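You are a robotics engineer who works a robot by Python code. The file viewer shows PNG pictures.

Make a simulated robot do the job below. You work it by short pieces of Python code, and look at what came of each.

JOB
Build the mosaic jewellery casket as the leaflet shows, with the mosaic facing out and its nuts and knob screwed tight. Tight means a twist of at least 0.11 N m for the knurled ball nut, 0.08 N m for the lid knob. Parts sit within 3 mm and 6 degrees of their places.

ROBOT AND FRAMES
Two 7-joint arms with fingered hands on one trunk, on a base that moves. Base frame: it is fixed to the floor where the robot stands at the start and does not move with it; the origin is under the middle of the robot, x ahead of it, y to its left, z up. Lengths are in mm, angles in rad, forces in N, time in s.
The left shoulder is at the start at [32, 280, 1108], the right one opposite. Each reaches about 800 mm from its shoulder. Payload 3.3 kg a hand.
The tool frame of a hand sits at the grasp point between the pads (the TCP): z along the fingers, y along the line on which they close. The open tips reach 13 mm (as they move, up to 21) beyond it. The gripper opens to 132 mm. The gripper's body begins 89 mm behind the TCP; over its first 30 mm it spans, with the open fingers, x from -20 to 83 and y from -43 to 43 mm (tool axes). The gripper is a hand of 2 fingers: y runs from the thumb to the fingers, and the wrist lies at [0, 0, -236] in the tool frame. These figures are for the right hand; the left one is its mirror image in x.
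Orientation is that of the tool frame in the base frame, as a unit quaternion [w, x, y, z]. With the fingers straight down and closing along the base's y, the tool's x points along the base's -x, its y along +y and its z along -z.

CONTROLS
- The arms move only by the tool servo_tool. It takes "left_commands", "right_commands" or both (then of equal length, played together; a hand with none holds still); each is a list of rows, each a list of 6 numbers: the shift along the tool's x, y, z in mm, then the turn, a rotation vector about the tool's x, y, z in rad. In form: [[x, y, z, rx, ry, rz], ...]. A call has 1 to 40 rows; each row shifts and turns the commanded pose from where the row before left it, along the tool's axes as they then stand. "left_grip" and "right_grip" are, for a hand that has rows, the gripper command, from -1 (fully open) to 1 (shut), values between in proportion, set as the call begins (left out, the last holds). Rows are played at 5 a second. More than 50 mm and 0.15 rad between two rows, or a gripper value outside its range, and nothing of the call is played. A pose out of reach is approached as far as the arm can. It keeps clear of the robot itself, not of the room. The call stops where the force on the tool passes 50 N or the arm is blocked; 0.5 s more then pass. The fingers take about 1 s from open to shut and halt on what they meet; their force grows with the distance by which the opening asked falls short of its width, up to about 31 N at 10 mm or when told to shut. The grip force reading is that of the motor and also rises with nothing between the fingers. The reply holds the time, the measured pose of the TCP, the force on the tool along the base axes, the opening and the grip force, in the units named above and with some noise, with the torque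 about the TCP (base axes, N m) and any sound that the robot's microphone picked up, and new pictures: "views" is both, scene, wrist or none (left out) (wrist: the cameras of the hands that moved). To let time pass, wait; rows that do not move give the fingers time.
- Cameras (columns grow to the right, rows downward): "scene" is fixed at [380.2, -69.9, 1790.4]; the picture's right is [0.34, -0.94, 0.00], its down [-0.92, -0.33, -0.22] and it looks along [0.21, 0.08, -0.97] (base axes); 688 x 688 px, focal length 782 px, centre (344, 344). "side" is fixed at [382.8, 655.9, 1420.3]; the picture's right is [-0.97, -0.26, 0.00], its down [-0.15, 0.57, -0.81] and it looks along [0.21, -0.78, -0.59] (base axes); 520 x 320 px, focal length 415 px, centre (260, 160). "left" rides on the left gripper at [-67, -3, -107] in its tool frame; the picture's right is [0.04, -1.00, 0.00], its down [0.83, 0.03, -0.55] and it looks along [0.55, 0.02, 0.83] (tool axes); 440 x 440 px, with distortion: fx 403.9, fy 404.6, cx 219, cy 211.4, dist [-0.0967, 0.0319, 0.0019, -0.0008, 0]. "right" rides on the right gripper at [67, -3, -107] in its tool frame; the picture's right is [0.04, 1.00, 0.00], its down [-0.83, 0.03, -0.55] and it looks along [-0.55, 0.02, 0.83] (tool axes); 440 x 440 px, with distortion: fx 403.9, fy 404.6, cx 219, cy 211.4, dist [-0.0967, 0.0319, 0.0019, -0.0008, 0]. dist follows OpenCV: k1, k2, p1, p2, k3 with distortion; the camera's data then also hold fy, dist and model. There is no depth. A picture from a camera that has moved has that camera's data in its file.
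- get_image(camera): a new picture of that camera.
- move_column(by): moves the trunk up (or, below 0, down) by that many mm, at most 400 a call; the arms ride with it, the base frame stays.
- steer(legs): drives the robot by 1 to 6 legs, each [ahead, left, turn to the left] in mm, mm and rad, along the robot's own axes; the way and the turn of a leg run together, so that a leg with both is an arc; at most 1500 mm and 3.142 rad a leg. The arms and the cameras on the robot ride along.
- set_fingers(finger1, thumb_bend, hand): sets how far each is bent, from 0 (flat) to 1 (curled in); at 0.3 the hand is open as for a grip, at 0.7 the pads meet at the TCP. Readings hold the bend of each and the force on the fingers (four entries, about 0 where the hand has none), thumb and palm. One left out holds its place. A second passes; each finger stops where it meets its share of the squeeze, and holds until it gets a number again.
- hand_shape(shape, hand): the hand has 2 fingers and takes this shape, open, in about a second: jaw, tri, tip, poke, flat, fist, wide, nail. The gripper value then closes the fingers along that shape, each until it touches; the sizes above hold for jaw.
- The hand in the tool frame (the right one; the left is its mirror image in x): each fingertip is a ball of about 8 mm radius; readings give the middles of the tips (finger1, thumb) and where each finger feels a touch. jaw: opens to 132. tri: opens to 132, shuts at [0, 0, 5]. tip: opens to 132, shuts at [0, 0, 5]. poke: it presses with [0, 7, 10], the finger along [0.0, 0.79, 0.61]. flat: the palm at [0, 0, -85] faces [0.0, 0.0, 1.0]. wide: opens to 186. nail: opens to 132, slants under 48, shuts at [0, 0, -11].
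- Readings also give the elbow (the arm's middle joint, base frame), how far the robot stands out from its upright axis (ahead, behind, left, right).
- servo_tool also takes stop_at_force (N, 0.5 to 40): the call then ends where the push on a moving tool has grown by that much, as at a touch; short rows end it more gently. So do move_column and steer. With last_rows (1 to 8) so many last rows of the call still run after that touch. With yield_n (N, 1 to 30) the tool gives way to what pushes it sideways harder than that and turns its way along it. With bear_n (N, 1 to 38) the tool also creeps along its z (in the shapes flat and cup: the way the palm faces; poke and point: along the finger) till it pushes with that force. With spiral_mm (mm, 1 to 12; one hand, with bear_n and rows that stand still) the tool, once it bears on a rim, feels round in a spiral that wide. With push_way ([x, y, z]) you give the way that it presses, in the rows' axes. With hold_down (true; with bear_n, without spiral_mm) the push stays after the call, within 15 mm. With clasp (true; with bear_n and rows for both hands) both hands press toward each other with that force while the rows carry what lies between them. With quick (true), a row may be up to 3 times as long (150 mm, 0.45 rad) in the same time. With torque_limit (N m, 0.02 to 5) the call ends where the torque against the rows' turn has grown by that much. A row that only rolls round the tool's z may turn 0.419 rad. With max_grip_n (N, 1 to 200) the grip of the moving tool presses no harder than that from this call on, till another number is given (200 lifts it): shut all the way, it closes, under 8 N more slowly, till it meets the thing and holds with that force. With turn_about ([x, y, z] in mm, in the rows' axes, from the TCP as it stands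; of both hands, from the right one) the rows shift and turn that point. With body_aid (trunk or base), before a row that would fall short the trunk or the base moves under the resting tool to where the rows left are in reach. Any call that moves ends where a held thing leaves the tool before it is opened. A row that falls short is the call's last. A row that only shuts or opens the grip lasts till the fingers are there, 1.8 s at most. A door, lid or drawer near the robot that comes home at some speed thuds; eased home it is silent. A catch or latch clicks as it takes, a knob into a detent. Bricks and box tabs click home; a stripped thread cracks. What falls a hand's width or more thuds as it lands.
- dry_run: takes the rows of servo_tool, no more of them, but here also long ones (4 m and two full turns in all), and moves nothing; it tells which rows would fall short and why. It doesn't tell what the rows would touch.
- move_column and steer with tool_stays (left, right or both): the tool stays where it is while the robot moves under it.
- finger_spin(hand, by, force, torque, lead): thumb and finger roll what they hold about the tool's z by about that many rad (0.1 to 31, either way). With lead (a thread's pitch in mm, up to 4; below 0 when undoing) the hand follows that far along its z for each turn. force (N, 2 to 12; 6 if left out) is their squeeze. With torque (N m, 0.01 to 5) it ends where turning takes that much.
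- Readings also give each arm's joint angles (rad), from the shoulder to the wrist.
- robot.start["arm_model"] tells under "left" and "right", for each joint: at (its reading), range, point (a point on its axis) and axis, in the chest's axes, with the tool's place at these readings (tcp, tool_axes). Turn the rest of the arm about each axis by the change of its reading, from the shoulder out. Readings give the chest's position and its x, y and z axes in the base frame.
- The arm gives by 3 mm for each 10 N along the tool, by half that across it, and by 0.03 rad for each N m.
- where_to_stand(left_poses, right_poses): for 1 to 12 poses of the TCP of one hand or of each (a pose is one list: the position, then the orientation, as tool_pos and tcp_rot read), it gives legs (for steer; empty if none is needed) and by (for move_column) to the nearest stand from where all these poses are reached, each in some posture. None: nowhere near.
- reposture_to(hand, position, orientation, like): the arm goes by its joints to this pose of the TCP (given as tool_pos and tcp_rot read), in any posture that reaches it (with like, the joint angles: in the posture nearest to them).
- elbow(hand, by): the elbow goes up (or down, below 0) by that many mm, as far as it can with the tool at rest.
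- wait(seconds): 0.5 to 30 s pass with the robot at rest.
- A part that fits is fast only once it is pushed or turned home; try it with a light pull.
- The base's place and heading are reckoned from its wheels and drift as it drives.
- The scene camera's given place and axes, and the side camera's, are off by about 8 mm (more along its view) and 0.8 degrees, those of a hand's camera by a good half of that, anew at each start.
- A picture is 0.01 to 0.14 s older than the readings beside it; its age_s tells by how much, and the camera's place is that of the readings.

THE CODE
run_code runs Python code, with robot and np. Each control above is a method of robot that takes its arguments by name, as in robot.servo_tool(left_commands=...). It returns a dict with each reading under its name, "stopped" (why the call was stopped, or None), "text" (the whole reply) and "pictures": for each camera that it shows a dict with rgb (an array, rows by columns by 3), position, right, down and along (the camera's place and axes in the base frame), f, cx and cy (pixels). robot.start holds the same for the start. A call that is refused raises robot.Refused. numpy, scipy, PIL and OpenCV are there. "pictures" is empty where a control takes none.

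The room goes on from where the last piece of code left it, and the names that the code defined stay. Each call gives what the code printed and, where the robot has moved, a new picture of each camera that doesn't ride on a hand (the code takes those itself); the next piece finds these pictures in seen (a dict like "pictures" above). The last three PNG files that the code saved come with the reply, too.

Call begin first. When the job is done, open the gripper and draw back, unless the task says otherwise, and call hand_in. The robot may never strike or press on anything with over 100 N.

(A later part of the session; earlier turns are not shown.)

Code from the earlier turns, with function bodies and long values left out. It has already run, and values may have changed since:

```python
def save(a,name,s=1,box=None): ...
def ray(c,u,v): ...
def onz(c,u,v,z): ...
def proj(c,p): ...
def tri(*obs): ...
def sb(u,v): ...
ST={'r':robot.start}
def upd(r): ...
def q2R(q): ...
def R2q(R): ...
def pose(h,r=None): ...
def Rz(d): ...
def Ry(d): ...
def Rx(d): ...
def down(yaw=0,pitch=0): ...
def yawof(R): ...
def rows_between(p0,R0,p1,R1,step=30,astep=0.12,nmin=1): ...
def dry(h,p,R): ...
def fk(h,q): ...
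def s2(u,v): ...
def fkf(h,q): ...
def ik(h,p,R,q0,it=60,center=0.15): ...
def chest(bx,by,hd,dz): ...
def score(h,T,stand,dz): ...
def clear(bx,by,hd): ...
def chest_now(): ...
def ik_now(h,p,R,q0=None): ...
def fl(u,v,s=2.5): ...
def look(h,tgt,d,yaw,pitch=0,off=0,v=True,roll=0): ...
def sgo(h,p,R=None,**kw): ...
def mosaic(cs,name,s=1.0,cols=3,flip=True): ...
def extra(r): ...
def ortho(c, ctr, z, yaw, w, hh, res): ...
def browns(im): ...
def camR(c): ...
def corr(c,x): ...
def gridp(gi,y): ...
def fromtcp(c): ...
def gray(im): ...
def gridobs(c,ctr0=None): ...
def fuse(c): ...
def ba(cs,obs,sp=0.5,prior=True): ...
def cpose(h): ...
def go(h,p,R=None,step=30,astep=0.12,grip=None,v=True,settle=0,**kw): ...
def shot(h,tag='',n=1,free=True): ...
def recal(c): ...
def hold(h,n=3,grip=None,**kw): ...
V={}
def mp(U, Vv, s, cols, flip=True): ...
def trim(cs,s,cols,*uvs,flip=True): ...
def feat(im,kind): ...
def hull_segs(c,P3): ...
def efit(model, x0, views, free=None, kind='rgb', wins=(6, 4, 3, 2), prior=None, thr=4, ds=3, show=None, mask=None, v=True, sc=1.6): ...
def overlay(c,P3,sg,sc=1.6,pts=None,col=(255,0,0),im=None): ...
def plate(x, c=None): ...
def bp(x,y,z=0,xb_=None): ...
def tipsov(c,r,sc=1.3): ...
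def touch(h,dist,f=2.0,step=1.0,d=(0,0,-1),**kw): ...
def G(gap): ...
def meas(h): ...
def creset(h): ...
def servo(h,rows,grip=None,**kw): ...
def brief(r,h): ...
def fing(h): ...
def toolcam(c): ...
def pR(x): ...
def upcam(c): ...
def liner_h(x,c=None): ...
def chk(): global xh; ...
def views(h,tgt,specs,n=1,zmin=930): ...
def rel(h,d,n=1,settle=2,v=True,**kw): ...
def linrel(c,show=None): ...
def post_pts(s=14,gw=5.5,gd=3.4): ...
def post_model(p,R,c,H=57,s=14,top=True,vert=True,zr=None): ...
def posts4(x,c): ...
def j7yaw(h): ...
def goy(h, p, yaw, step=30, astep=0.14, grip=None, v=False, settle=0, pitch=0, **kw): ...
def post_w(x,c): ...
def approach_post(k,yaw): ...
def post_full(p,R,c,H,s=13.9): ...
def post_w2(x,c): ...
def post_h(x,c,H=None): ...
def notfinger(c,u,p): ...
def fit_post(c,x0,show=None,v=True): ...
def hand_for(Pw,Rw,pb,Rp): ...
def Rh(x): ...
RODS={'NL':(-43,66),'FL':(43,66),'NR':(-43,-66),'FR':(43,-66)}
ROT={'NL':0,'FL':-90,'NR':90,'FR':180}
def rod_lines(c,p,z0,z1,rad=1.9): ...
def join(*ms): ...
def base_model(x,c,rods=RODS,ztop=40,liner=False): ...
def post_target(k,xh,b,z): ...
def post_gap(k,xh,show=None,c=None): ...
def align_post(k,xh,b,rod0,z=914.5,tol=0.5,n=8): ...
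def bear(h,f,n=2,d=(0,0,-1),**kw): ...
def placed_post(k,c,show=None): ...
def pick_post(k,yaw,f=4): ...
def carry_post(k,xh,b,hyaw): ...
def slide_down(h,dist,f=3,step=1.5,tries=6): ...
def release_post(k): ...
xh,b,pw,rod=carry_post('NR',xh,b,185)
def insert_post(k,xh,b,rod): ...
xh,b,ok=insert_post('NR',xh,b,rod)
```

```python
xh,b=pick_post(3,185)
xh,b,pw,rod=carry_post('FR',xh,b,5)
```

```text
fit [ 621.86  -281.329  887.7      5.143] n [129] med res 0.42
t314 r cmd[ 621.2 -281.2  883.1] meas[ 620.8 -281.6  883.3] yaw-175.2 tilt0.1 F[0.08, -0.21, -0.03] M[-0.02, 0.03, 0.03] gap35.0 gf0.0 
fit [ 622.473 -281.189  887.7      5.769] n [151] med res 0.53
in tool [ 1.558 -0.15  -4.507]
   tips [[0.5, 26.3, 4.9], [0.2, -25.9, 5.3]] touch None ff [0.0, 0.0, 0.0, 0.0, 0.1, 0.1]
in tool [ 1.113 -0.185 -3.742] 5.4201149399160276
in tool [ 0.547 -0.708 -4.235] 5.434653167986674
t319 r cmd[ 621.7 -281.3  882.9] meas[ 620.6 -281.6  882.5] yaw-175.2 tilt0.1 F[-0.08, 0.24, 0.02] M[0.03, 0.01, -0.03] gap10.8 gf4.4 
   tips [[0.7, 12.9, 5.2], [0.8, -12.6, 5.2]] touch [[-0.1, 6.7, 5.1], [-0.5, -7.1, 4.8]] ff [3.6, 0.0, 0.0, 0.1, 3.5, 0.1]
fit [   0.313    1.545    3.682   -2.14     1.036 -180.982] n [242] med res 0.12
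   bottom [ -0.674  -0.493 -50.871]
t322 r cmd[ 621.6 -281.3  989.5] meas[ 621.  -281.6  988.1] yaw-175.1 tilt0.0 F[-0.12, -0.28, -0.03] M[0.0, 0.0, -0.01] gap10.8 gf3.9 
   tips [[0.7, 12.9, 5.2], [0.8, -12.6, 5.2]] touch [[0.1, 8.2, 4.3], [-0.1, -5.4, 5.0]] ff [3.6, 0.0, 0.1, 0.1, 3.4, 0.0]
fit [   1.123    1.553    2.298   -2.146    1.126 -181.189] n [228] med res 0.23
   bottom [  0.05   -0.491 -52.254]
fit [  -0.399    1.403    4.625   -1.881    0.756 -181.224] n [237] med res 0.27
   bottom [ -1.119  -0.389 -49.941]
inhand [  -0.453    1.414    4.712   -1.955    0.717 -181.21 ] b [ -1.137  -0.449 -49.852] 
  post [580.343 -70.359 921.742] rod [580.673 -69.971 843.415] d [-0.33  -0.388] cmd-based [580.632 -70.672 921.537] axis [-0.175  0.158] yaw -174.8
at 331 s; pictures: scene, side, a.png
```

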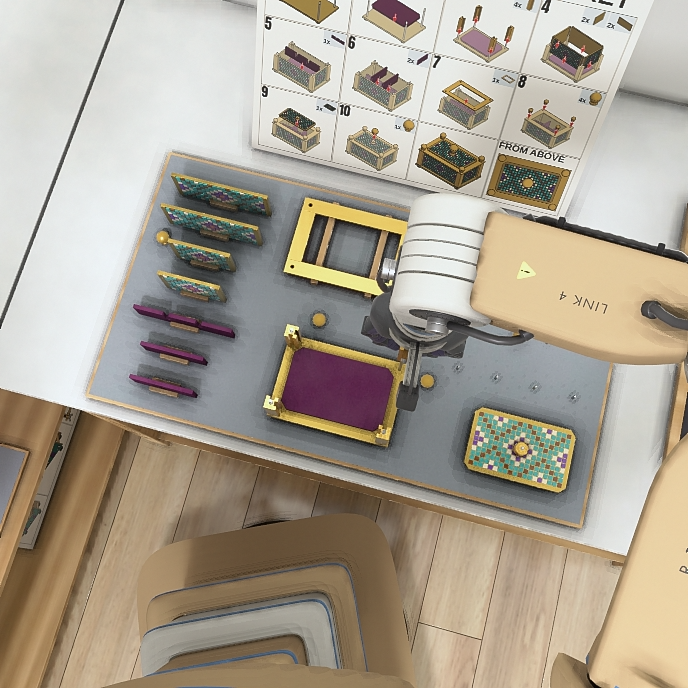

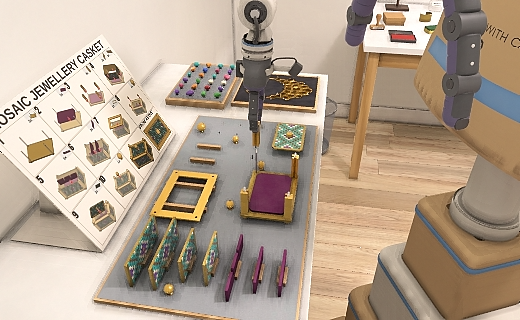

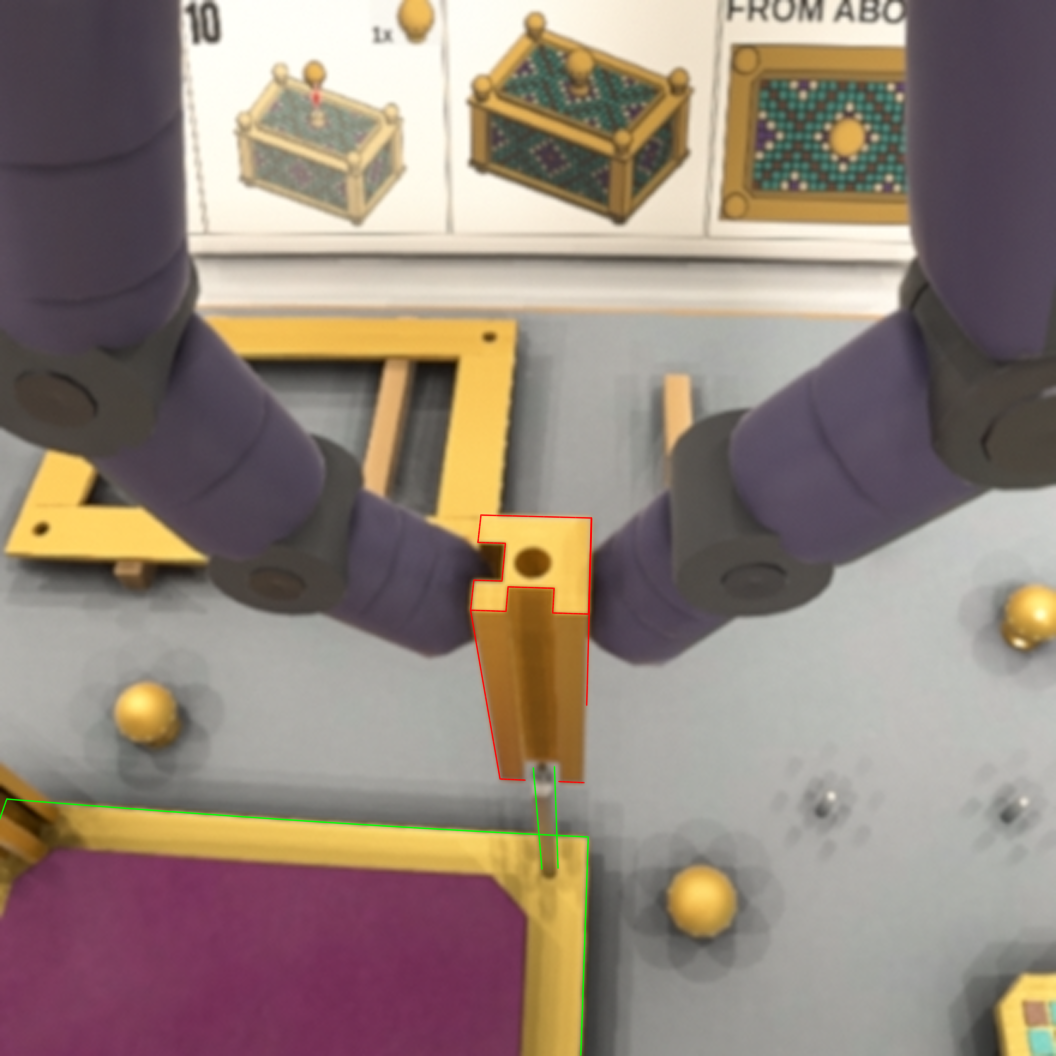

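```python
xh,b,ok=insert_post('FR',xh,b,rod);print(ok)
if ok: release_post('FR')
```

```text
inhand [  -0.445    1.412    4.665   -1.979    0.59  -181.24 ] b [ -1.007  -0.474 -49.899] 
  post [580.821 -70.641 913.282] rod [581.367 -70.326 843.421] d [-0.546 -0.315] cmd-based [580.82  -70.378 913.833] axis [-0.236  0.165] yaw -174.8
inhand [  -0.727    1.407    5.2     -2.01     0.803 -180.584] b [ -1.492  -0.507 -49.361] 
  post [580.527 -70.176 914.144] rod [581.797 -70.078 843.422] d [-1.27  -0.097] cmd-based [580.54  -70.284 914.462] axis [ 0.142 -0.083] yaw -174.2
inhand [  -0.505    1.416    4.744   -1.954    0.518 -181.18 ] b [ -0.999  -0.446 -49.822] 
  post [580.795 -70.    912.779] rod [580.592 -70.02  843.421] d [0.202 0.021] cmd-based [581.627 -70.066 913.416] axis [ 0.03  -0.174] yaw -175.4
t337 r cmd[581.9 -71.8 953.6] meas[581.9 -71.8 953.6] yaw5.8 tilt2.2 F[0.12, -0.26, -0.73] M[-0.01, 0.0, 0.03] gap10.6 gf3.9 
inhand [  -0.288    0.82     4.546   -0.784    1.624 -181.305] b [ -1.835   0.073 -50.027] 
  post [580.408 -70.012 903.646] rod [581.029 -70.902 843.421] d [-0.621  0.89 ] cmd-based [580.41  -70.024 903.641] axis [ 1.172 -1.167] yaw -175.5
t342 r cmd[582.2 -71.8 921.6] meas[582.4 -71.8 921.6] yaw6.0 tilt2.1 F[-1.4, 1.5, -1.8] M[-0.03, 0.0, 0.01] gap10.7 gf3.3 stopped in row 19 (right hand): the force on the tool changed by as much as was asked; the commanded pose now 
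t346 r cmd[581.5 -71.7 897.5] meas[581.  -72.4 897.6] yaw6.0 tilt2.2 F[-1.4, 0.8, -0.6] M[-0.02, 0.03, 0.02] gap10.6 gf4.1 
t348 r cmd[580.8 -71.9 895.6] meas[580.8 -71.9 895.6] yaw6.0 tilt2.2 F[-1.45, 1.02, 0.43] M[0.02, 0.02, 0.0] gap10.7 gf3.8 
inhand [  -1.27     1.953    5.206   -1.213    0.725 -181.599] b [ -1.961   0.798 -49.377] 
  post [578.994 -69.33  846.257] rod [579.748 -70.28  843.399] d [-0.755  0.95 ] cmd-based [579.024 -69.33  846.237] axis [ 0.318 -0.997] yaw -175.7
   tips [[0.7, 12.9, 5.2], [-0.1, -12.5, 3.5]] touch [[-1.0, 8.1, 5.0], [0.2, -5.8, 4.7]] ff [4.8, 0.1, 0.0, 0.0, 3.2, 0.0]
True
base [532.047  -9.024 843.4     4.967] post [580.845 -70.773 899.513 182.616] local [ 43.269 -65.741  56.113] yaw err -2.3506880657186286
at 352 s; pictures: scene, side, a.png, b.png
```

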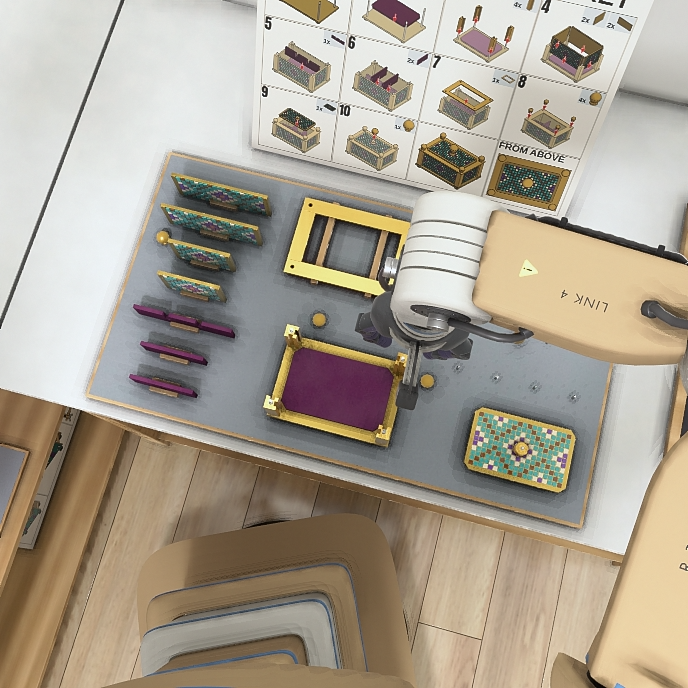

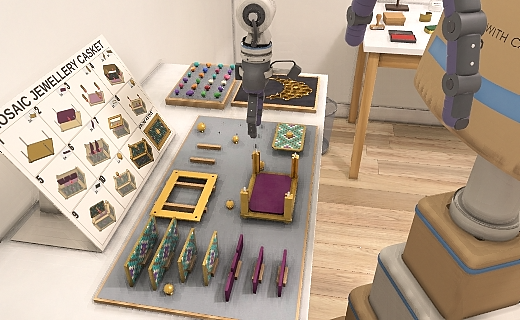

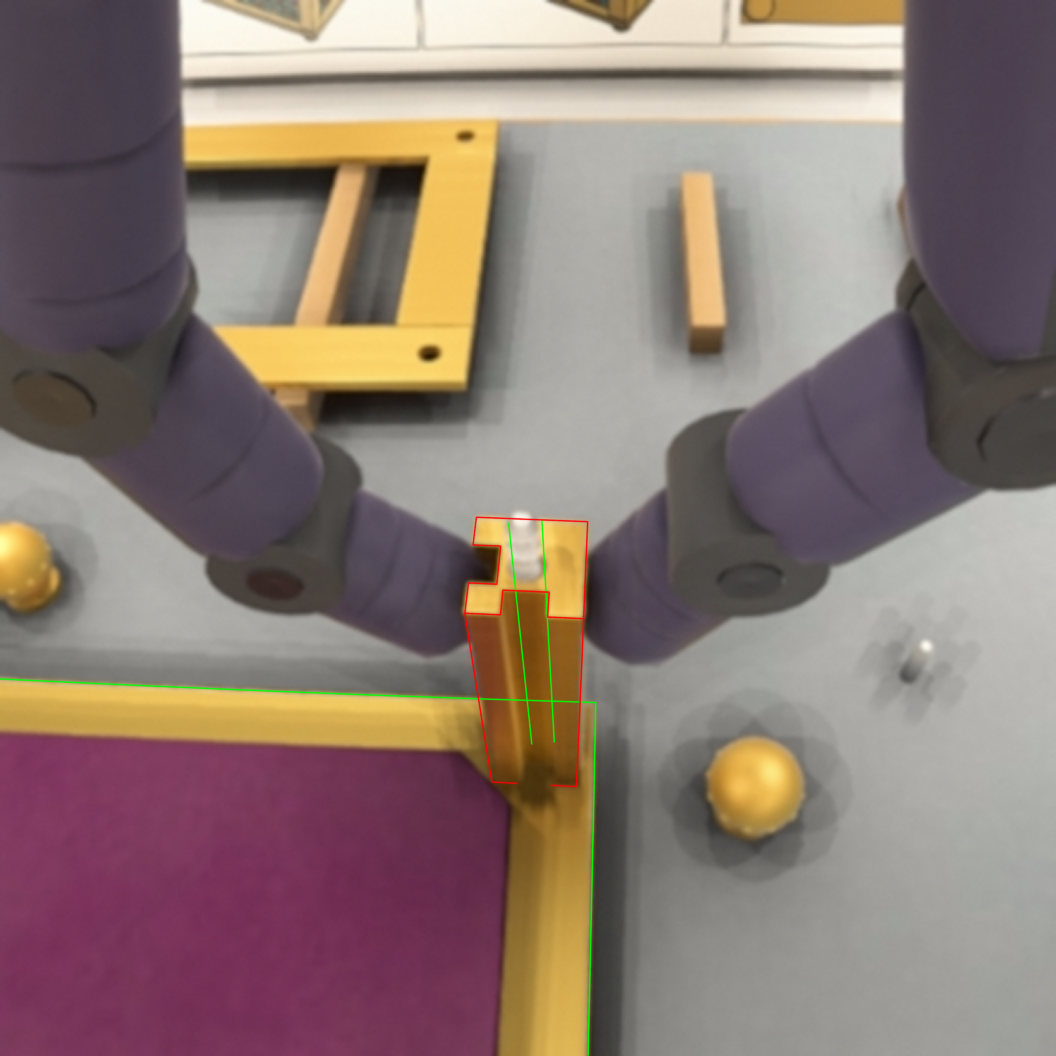

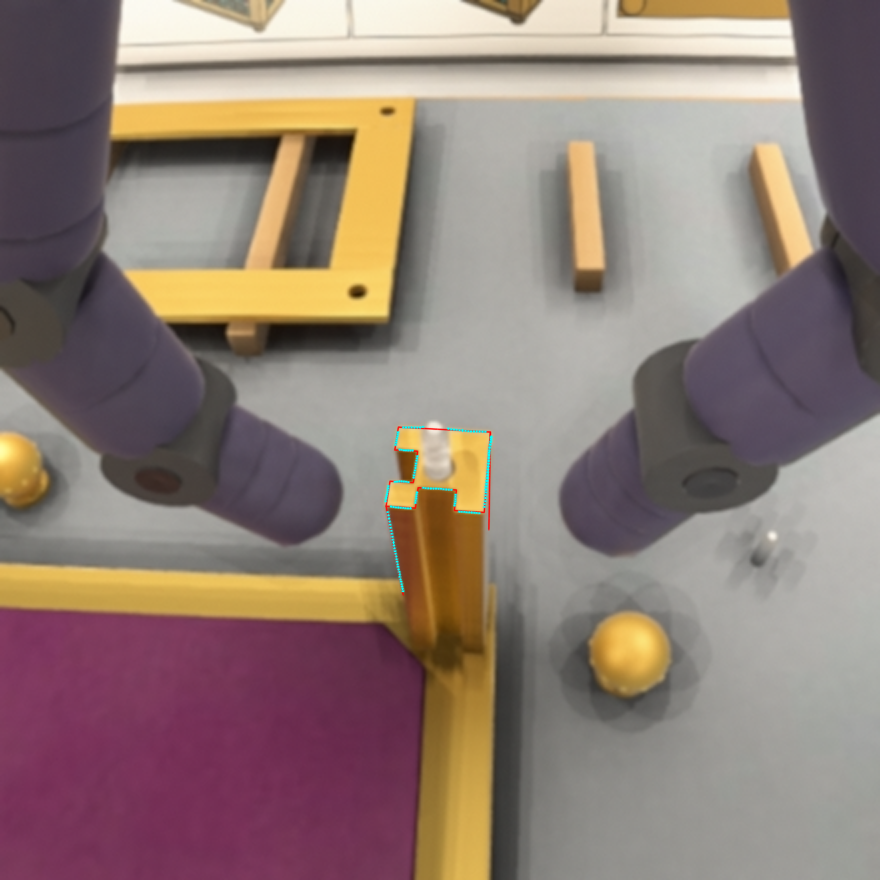

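```python
def chest(bx,by,hd,dz):
    return np.array([bx,by,0])+Rz(hd)@np.array([5,0,1107+dz]),Rz(hd)@Ry(0.7)
TA={'cNRhi':[495,-75,975],'cNR':[495,-75,905],'cNhi':[489,-12,970],'cRhi':[538,-75,970],'c':[532,-9,875],'frame':[708,37,850],'nut4':[642,273,846],'longA':[714,212,885],'longAhi':[714,212,950],'d2':[460,189,865],'d2hi':[460,189,960]}
def score2(h,T,stand,dzs):
    o=[]
    for k,p in T.items():
        best=-9,0
        for dz in dzs:
            cp_,C_=chest(*stand,dz)
            q,e,mg,el=ik(h,C_.T@(np.array(p)-cp_),C_.T@down(95),[1.3,1.0,-1.8,1.5,-1.0,0,0.0],it=24)
            best=max(best,(round(float(min(mg,q[3]-0.2) if e<1 else -e/100),2),dz))
        o.append((best[0],k,best[1]))
    return sorted(o)
res=[]
for hd in [45,55,65]:
    for by in [0,25,45]:
        for back in [0,25]:
            bx=100+(clear(100,by,hd)[0]-22)-back
            res.append((score2('right',TA,(bx,by,hd),[100,170,240,300]),round(bx),by,hd,np.round(clear(bx,by,hd))))
res.sort(key=lambda a:-a[0][0][0])
for x in res[:7]: print(x[1:],x[0])
```

```text
(66, 45, 55, array([47., 26.])) [(0.14, 'longA', 100), (0.14, 'longAhi', 170), (0.19, 'cNRhi', 300), (0.25, 'cNhi', 300), (0.25, 'nut4', 100), (0.28, 'd2hi', 300), (0.34, 'cRhi', 300), (0.42, 'cNR', 300), (0.42, 'd2', 300), (0.48, 'frame', 240), (0.65, 'c', 300)]
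(93, 25, 55, array([22., 49.])) [(0.12, 'cNRhi', 300), (0.2, 'cNhi', 300), (0.2, 'longA', 170), (0.2, 'longAhi', 170), (0.23, 'nut4', 100), (0.27, 'cRhi', 300), (0.27, 'd2hi', 300), (0.37, 'cNR', 300), (0.4, 'd2', 300), (0.6, 'c', 300), (0.6, 'frame', 300)]
(91, 45, 55, array([22., 29.])) [(0.11, 'cNRhi', 300), (0.17, 'cNhi', 300), (0.26, 'cRhi', 300), (0.26, 'longA', 170), (0.27, 'd2hi', 300), (0.27, 'longAhi', 240), (0.28, 'nut4', 170), (0.36, 'cNR', 300), (0.4, 'd2', 300), (0.62, 'frame', 300), (0.63, 'c', 300)]
(73, 45, 65, array([47., 34.])) [(0.1, 'cNRhi', 300), (0.11, 'cNhi', 300), (0.24, 'cRhi', 300), (0.27, 'd2hi', 300), (0.34, 'cNR', 300), (0.36, 'longAhi', 300), (0.37, 'longA', 240), (0.41, 'nut4', 240), (0.45, 'd2', 300), (0.56, 'c', 300), (0.75, 'frame', 300)]
(77, 0, 65, array([47., 80.])) [(0.09, 'cNRhi', 300), (0.15, 'cNhi', 300), (0.23, 'cRhi', 300), (0.23, 'longA', 170), (0.24, 'longAhi', 240), (0.27, 'd2hi', 300), (0.29, 'nut4', 170), (0.34, 'cNR', 300), (0.43, 'd2', 300), (0.6, 'c', 300), (0.68, 'frame', 300)]
(75, 25, 65, array([47., 54.])) [(0.09, 'cNRhi', 300), (0.13, 'cNhi', 300), (0.23, 'cRhi', 300), (0.27, 'd2hi', 300), (0.28, 'nut4', 170), (0.3, 'longA', 240), (0.33, 'cNR', 300), (0.33, 'longAhi', 300), (0.44, 'd2', 300), (0.58, 'c', 300), (0.72, 'frame', 300)]
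(98, 45, 65, array([22., 37.])) [(0.04, 'cNRhi', 300), (0.05, 'cNhi', 300), (0.16, 'cRhi', 300), (0.26, 'd2hi', 300), (0.29, 'cNR', 300), (0.35, 'longAhi', 300), (0.38, 'longA', 300), (0.4, 'nut4', 240), (0.43, 'd2', 300), (0.5, 'c', 300), (0.77, 'frame', 300)]
at 352 s; pictures: none, as the robot has not moved
```

```python
goy('right',[580,-70,990],60)
r=upd(robot.move_column(by=70))
def drive(x,y,hd,turn_first=False):
    bx,by,h0=ST['r']['robot x, y, heading'];dh=np.radians(hd)-h0
    if turn_first:
        d=Rz(-hd)@np.array([x-bx,y-by,0]);legs=[[0,0,dh],[d[0],d[1],0]]
    else:
        d=Rz(-np.degrees(h0))@np.array([x-bx,y-by,0]);legs=[[d[0],d[1],0],[0,0,dh]]
    r=upd(robot.steer(legs=[[float(a) for a in l] for l in legs]));print(r['stopped'],r['robot x, y, heading'],r['chest position'],extra(r))
    creset('right');creset('left');return r
r=drive(72,25,62)
print(brief(r,'right'),r['right_joint angles'])
```

```text
None [75.7, 23.0, 1.067] [75.3, 30.0, 1347.8] {}
t358 r cmd[ 497.1  235.3 1058. ] meas[ 496.4  235.2 1058.2] yaw91.1 tilt0.2 F[-0.3, 0.8, 1.0] M[0.02, -0.01, -0.03] gap34.0 gf0.1  [1.742, 0.637, -1.752, 1.787, -1.464, 0.108, 0.618]
at 358 s; pictures: scene, side
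```

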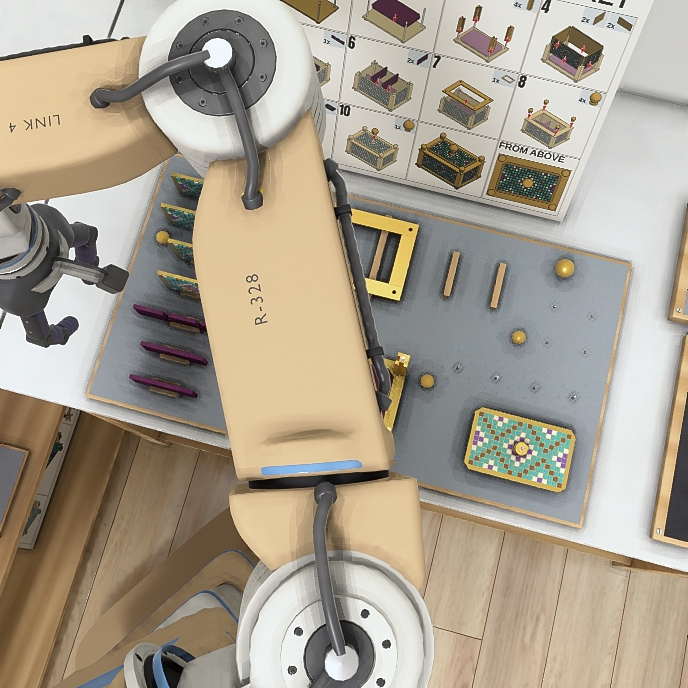

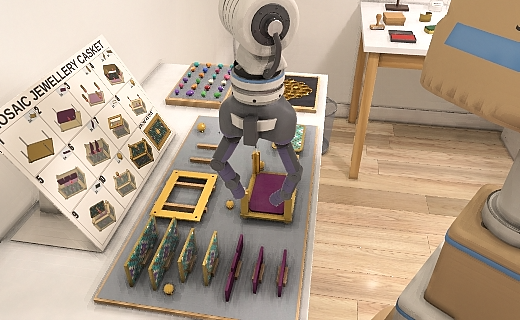

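```python
def vw(tgt,d,yaw,pit,n=2,zmin=935):
    p,R=look('right',tgt,d,yaw,pit)
    if p[2]<zmin: print('too low',p);return None
    q,e,mg,el=ik_now('right',p,R,ST['r']['right_joint angles'])
    if e>1: print('no ik',p,e);return None
    r=goy('right',p,yaw,pitch=pit,settle=2)
    if r['stopped']:return None
    return shot('right',n=n)
servo('right',[[0]*6],grip=-1)
W=[]
for tgt,d,yaw,pit in [([650,205,865],130,95,-8),([510,195,850],120,95,-8),([500,190,850],110,20,10),([640,205,865],120,20,0),([650,205,865],130,150,0),([510,195,850],120,170,0)]:
    c=vw(tgt,d,yaw,pit)
    if c:W.append(c)
mosaic(W,'a.png',1.3,3)
```

```text
at 374 s; pictures: scene, side, a.png
```

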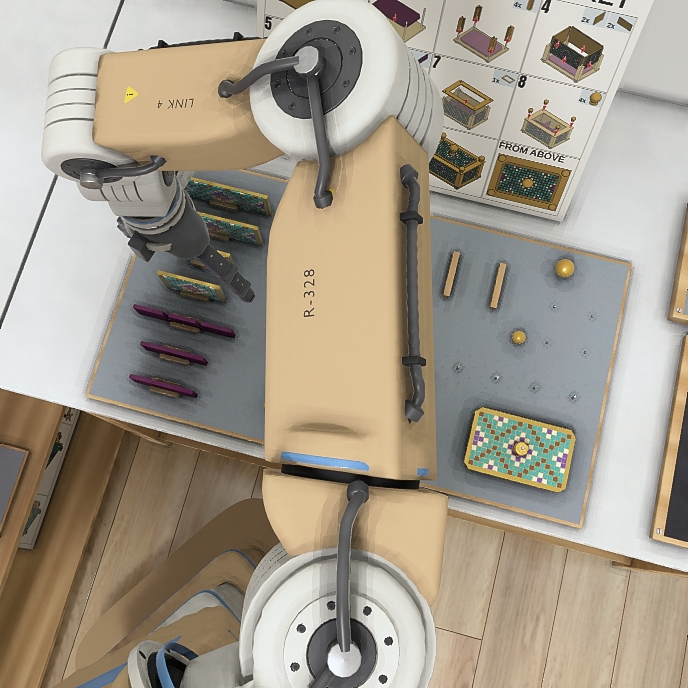

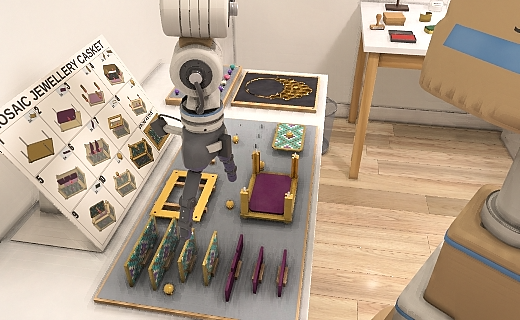

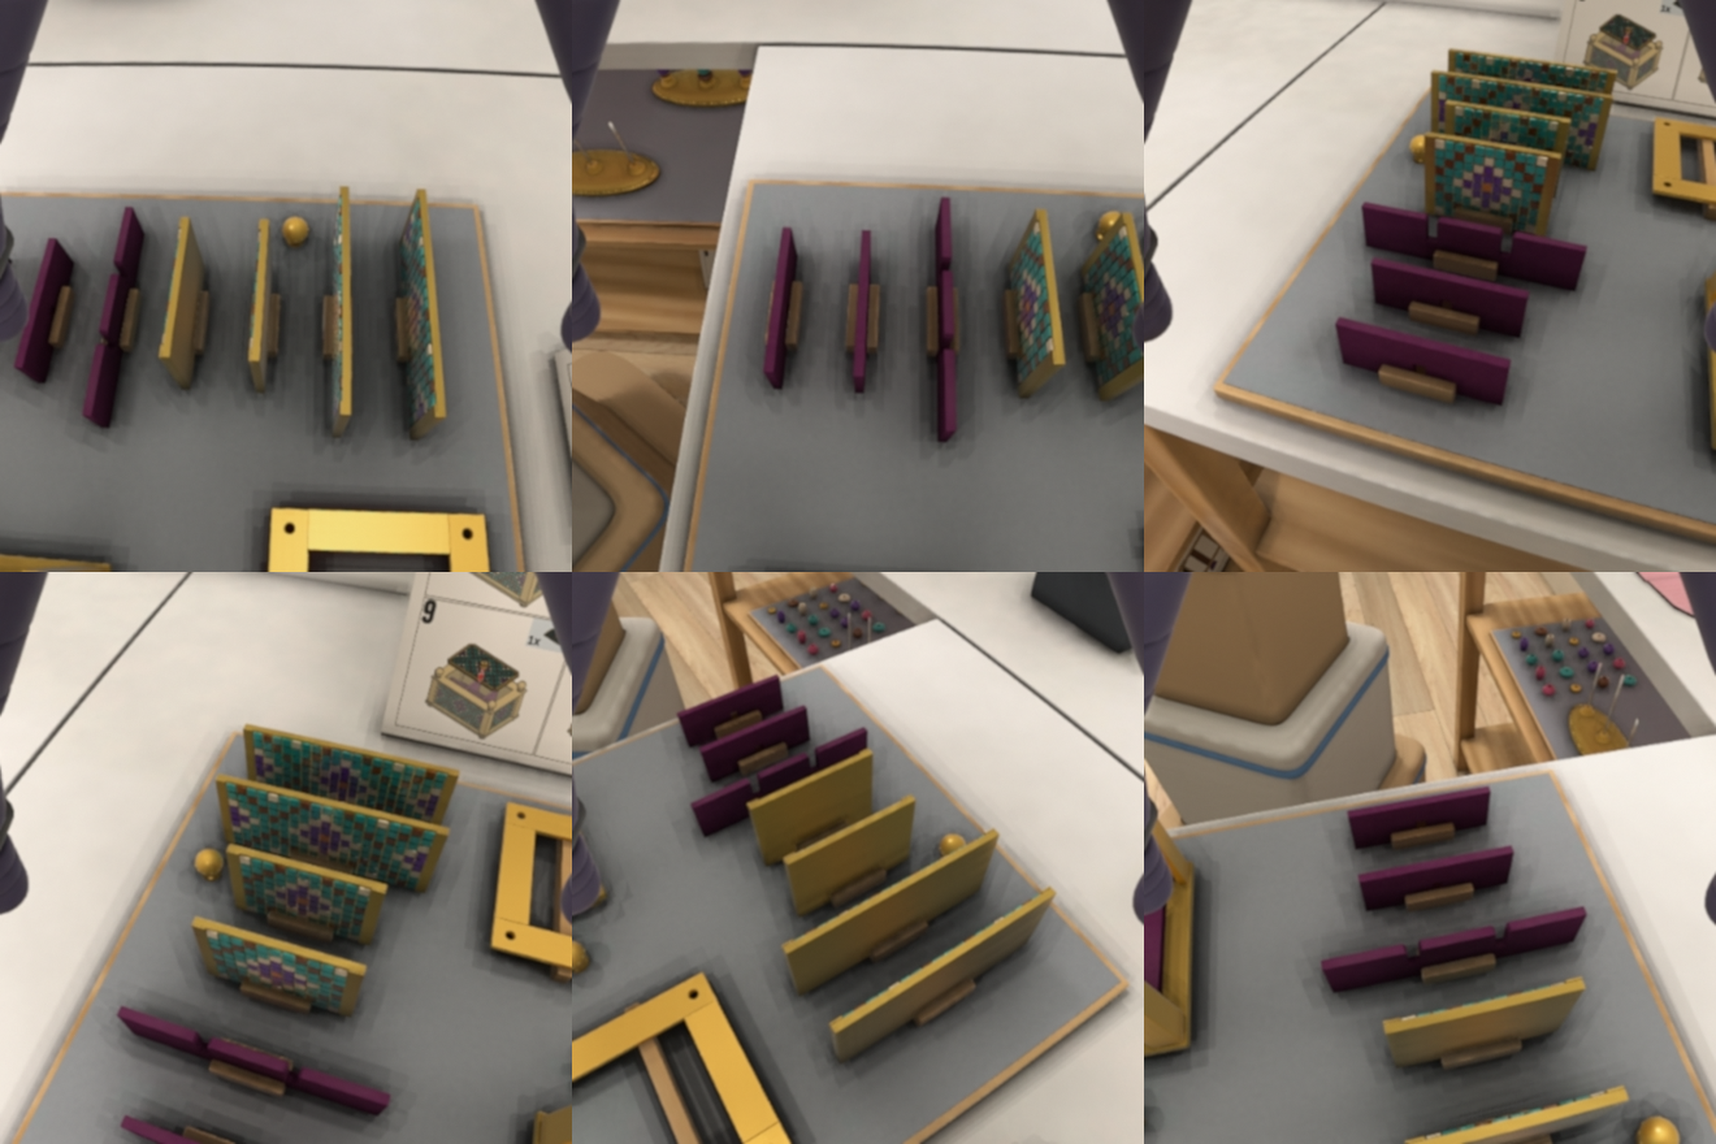

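```python
def box_model(p,R,c,T,L,H,bottom=False,vfrac=1.0,minface=0.03):
    # p: middle of the top face; x: thickness, y: length
    o=np.array([(1,1),(-1,1),(-1,-1),(1,-1)])*[T/2,L/2]
    P=np.vstack([np.c_[o,np.zeros(4)],np.c_[o,-H*vfrac*np.ones(4)]]);vl=R.T@(c['position']-p)
    sg=[(i,(i+1)%4) for i in range(4)];N=[(0,1),(-1,0),(0,-1),(1,0)];vs=set()
    for i in range(4):
        j=(i+1)%4
        if np.dot(N[i],vl[:2]-o[i])>minface*np.linalg.norm(vl):
            vs|={i,j}
            if bottom: sg.append((i+4,j+4))
    sg+=[(i,i+4) for i in vs]
    return P@R.T+p,sg
def bx_w(x,c): return box_model(x[:3],Rz(x[3]),c,x[4],x[5],x[6],vfrac=0.5)
pk={'longA':[(421,192),(440,414),(247,727),(458,772),(1049,892),(832,1026)],'longB':[(344,189),(345,412),(218,777),(447,828),(993,832),(783,947)],
'shortA':[(264,222),(254,358),(228,847),(385,886),(913,797),(785,858)],'shortB':[(186,220),(164,356),(194,920),(364,966),(870,751),(749,804)]}
X={}
for k,u in pk.items():
    a,ea=trim(W,1.3,3,*u[0::2]);b_,eb=trim(W,1.3,3,*u[1::2]);print(k,a,b_,ea,eb)
    X[k]=np.r_[(a+b_)/2,5,4,np.linalg.norm(a-b_),55]
for k,u in {'div':[(945,200),(948,436),(1364,206),(1586,249),(1583,910),(1323,963)],'d1':[(866,233),(859,380),(1373,262),(1528,293),(1511,849),(1359,876)],'d2':[(787,230),(770,376),(1338,321),(1508,362),(1488,790),(1349,812)]}.items():
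    a,ea=trim(W,1.3,3,*u[0::2]);b_,eb=trim(W,1.3,3,*u[1::2]);print(k,a,b_,ea,eb)
    X[k]=np.r_[(a+b_)/2,5,4,np.linalg.norm(a-b_),28]
for k in X:
    vs=[W[i] for i in ([0,3,4] if k in('longA','longB','shortA') else [0,1,3,4,5] if k=='shortB' else [1,2,5])]
    print(k,end=' ');X[k]=efit(bx_w,X[k],vs,free=range(6),wins=(3,2,2),ds=2,thr=2)
ims=[]
for c in [W[0],W[1],W[3],W[5]]:
    ims.append(overlay(c,*join(*[bx_w(X[k],c) for k in X]),sc=1.8))
mosaic(ims,'a.png',1,2)
```

```text
longA [711.771 267.319 884.63 ] [720.983 146.463 886.2  ] [0.8, 1.2, 0.4] [1.0, 1.2, 0.2]
longB [669.746 264.48  884.882] [679.379 143.021 887.314] [0.5, 0.8, 0.4] [0.3, 0.3, 0.1]
shortA [629.952 239.3   884.711] [635.847 162.638 887.323] [0.4, 0.8, 1.2] [0.6, 1.0, 0.4]
shortB [588.374 235.807 884.628] [594.667 159.172 887.316] [0.4, 0.7, 1.1] [0.1, 0.7, 0.7]
div [544.266 256.125 858.096] [553.614 131.672 858.627] [0.6, 0.3, 0.4] [2.5, 1.4, 1.6]
d1 [504.279 230.086 858.067] [510.817 151.413 859.872] [0.8, 0.5, 0.4] [1.9, 1.0, 1.2]
d2 [462.808 226.791 858.174] [469.279 148.532 859.282] [1.0, 0.8, 0.6] [2.2, 1.0, 1.4]
longA fit [716.974 207.687 884.746   4.497   4.151 122.612  55.   ] n [185, 158, 217] med res 0.54
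longB fit [675.09  204.41  884.863   4.528   4.242 122.646  55.   ] n [184, 193, 214] med res 0.27
shortA fit [633.046 201.409 884.876   4.509   4.257  77.693  55.   ] n [127, 131, 134] med res 0.14
shortB fit [591.328 198.064 884.553   4.597   4.254  77.851  55.   ] n [126, 140, 145, 125, 180] med res 0.49
div fit [548.78  194.919 856.404   4.566   4.935 125.754  28.   ] n [179, 94, 202] med res 0.21
d1 fit [508.216 191.354 859.222   4.633   4.706  79.099  28.   ] n [45, 142, 137] med res 0.18
d2 fit [466.414 188.079 859.011   4.695   4.775  79.282  28.   ] n [12, 162, 122] med res 0.10
at 374 s; pictures: a.png
```

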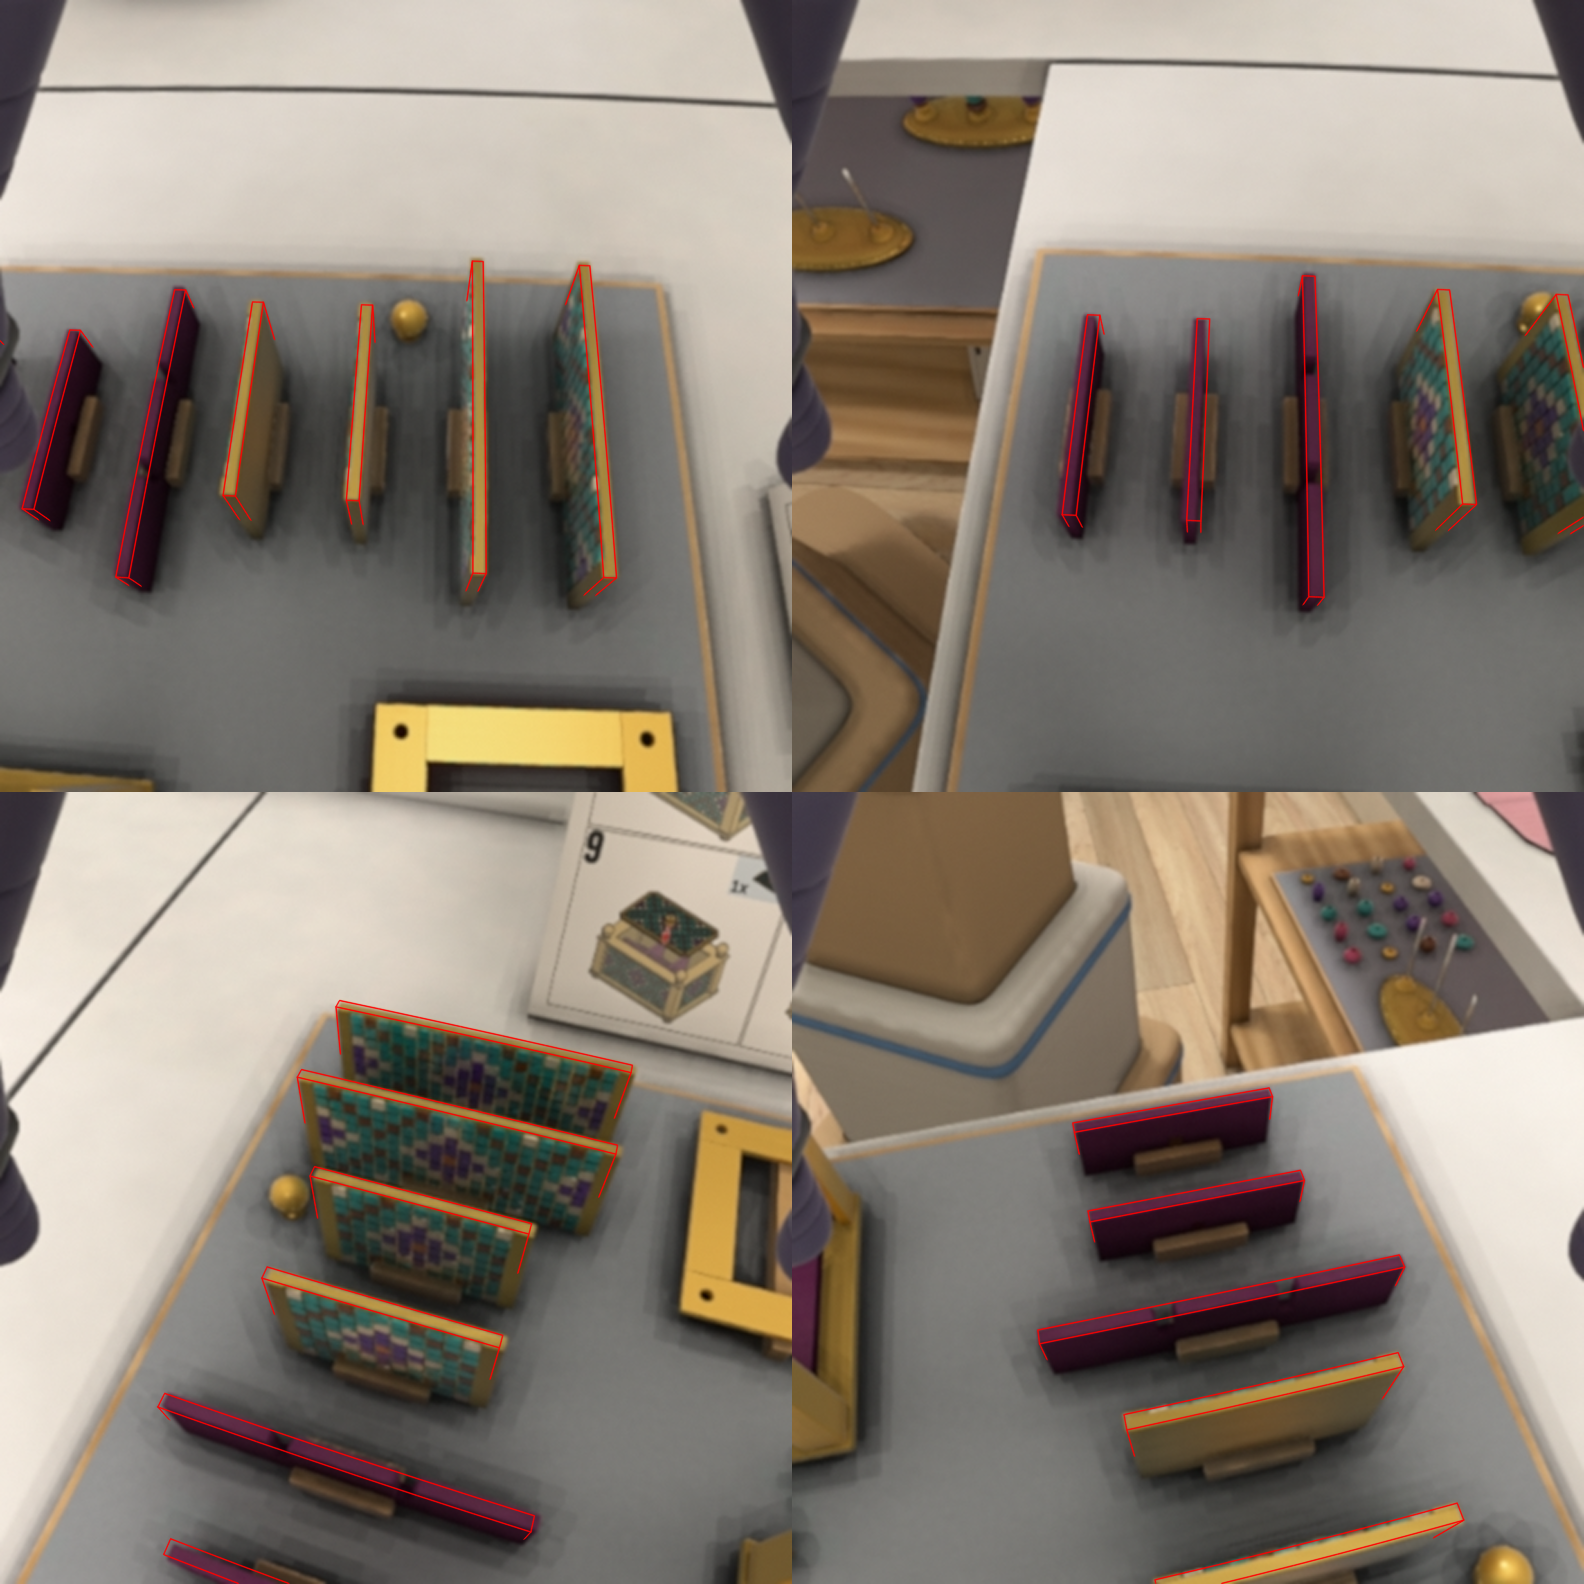

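```python
def intool(c,u,v,x):
    t=toolcam(c);o,d=ray(t,u,v);return o+d*(x-o[0])/d[0]
for k,uvs in [('jaw0.7',[(708,315),(1013,313),(590,215)]),('jaw1',[(1324,318),(1514,313),(1210,220),(1675,240)]),('jaw-0.3',[(6,298)])]:
    for U,Vv in uvs:
        i,u,v=mp(U,Vv,1.3,3);print(k,[intool(V[k],u,v,x).round(1) for x in (8,10,12)])
def casket_model(x,c,posts=RODS,plate_=True,vert=True):
    # x: cx,cy,z,yaw, post top height, 4 post yaw errors
    ms=[base_model(x,c,[])] if plate_ else []
    for i,k in enumerate(RODS):
        if k in posts: ms.append(post_model(bp(*RODS[k],x[4],x),Rz(x[3]+ROT[k]+x[5+i]),c,H=30,s=13.9,vert=vert))
    return join(*ms)
K=[]
for tgt,d,yaw,pit in [([532,-9,880],125,185,-20),([532,-9,880],125,95,-15),([532,-9,880],125,5,-22)]:
    c=vw(tgt,d,yaw,pit)
    if c:K.append(c)
xc=np.r_[532,-9,843.4,4.6,56,0.5,0.7,1.2,-2.3]
mosaic([overlay(c,*casket_model(xc,c),sc=1.5) for c in K],'a.png',1,3)
```

```text
jaw0.7 [array([  8. ,  33.2, -10.5]), array([ 10. ,  31.9, -13.8]), array([ 12. ,  30.7, -17.1])]
jaw0.7 [array([  8. , -29.5, -14.9]), array([ 10. , -28.5, -18.1]), array([ 12. , -27.5, -21.3])]
jaw0.7 [array([  8. ,  45.7, -41. ]), array([ 10. ,  44. , -43.3]), array([ 12. ,  42.4, -45.5])]
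jaw1 [array([ 8. , 23.8, -9.9]), array([ 10. ,  23. , -13.2]), array([ 12. ,  22.1, -16.6])]
jaw1 [array([  8. , -15.4, -14.2]), array([ 10. , -14.8, -17.3]), array([ 12. , -14.3, -20.5])]
jaw1 [array([  8. ,  37.8, -40. ]), array([ 10. ,  36.4, -42.3]), array([ 12. ,  35. , -44.6])]
jaw1 [array([  8. , -38.9, -38.1]), array([ 10. , -37.6, -40.5]), array([ 12. , -36.2, -42.8])]
jaw-0.3 [array([  8. ,  59.8, -15.4]), array([ 10. ,  57.6, -18.6]), array([ 12. ,  55.4, -21.7])]
no ik [ 570.029   -5.673 1026.916] 38.85636193723842
no ik [ 536.43  -59.64 1023.03] 20.68951585463805
at 380 s; pictures: scene, side, a.png
```

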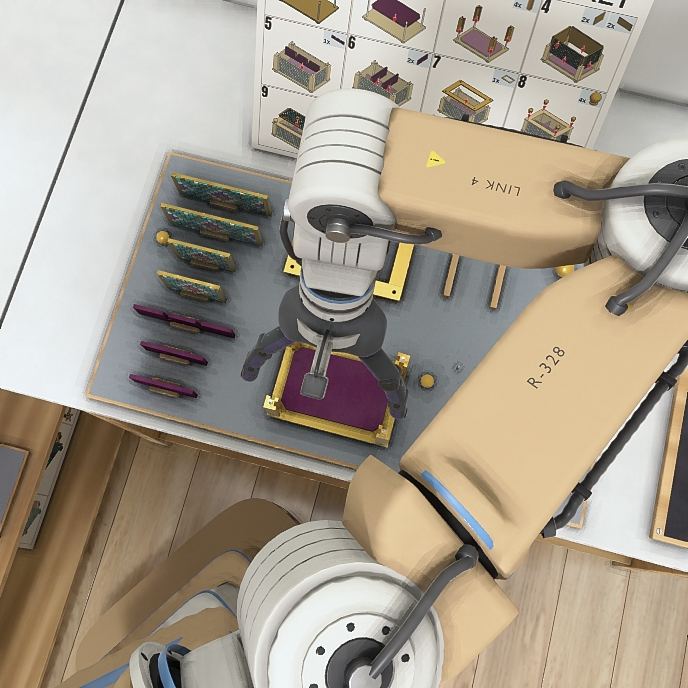

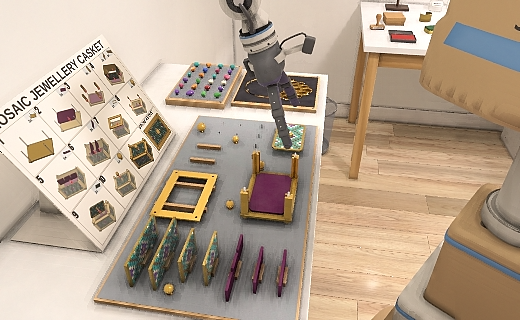

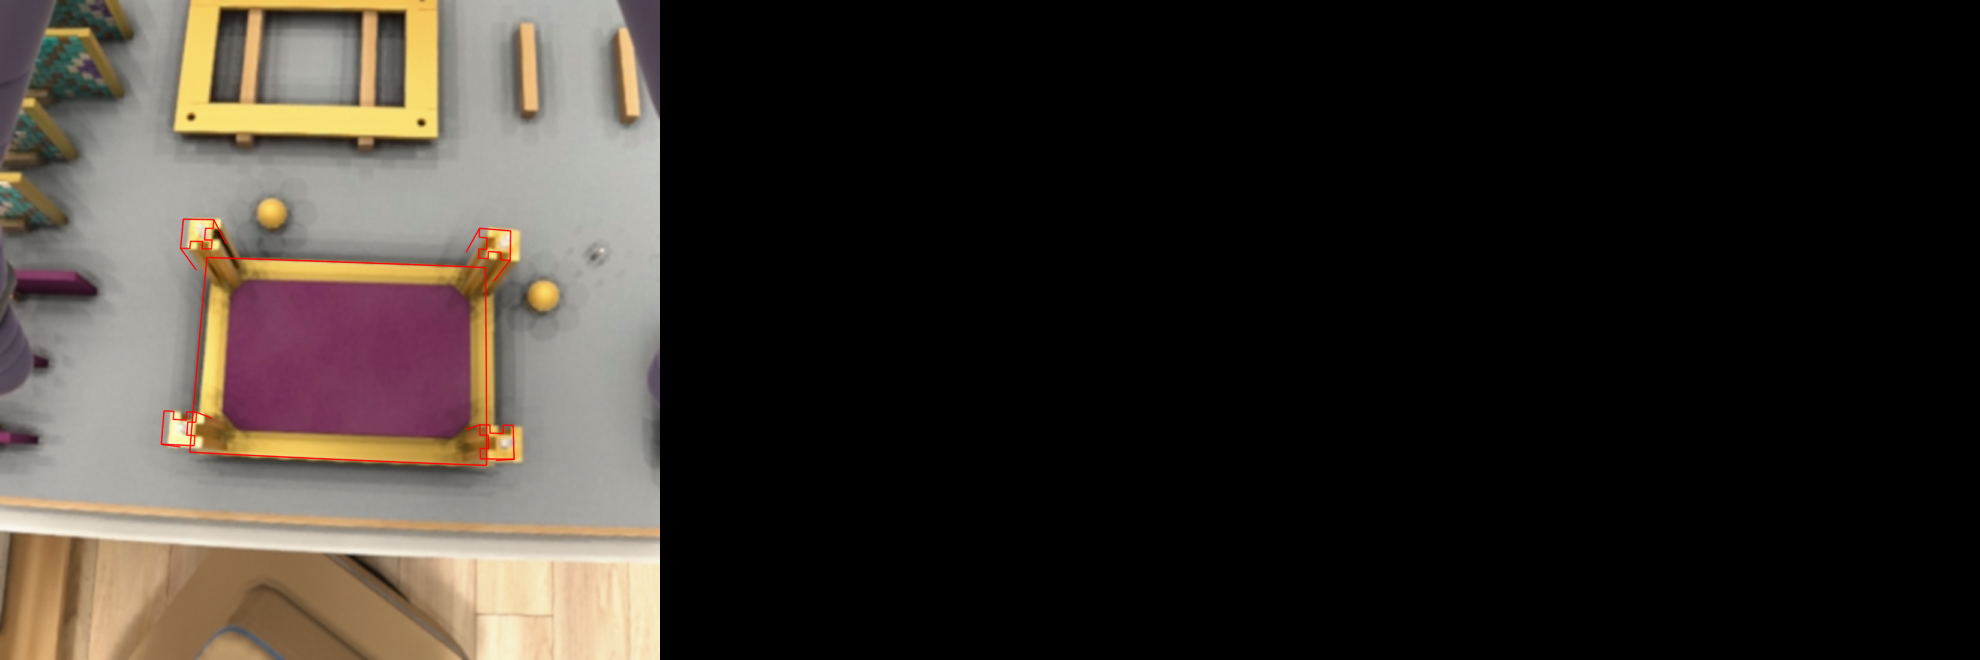

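```python
for tgt,d,yaw,pit in [([532,-12,880],95,95,0),([532,-12,880],100,185,0),([532,-12,880],100,-40,-8)]:
    c=vw(tgt,d,yaw,pit)
    if c:K.append(c)
xc=np.r_[532.3,-13,843.4,4.6,56,0.5,0.7,1.2,-2.3]
for c in K: efit(casket_model,xc,[c],free=[0,1,2,3],wins=(5,3,2,2),ds=2,prior=[3,3,0.3,1])
xc=efit(casket_model,xc,K,free=[0,1,2,3,4],wins=(5,3,2,2),ds=2,show='a.png',sc=1.7)
```

```text
fit [531.654 -12.584 844.909   4.51   56.      0.5     0.7     1.2    -2.3  ] n [480] med res 0.24
fit [532.245 -12.567 843.847   4.439  56.      0.5     0.7     1.2    -2.3  ] n [588] med res 0.28
fit [532.933 -11.973 843.226   4.45   56.      0.5     0.7     1.2    -2.3  ] n [551] med res 0.32
fit [531.287 -11.536 842.794   4.613  56.      0.5     0.7     1.2    -2.3  ] n [556] med res 0.27
fit [531.966 -11.933 841.91    4.527  56.956   0.5     0.7     1.2    -2.3  ] n [425, 575, 498, 549] med res 0.59
at 393 s; pictures: scene, side, a.png
```

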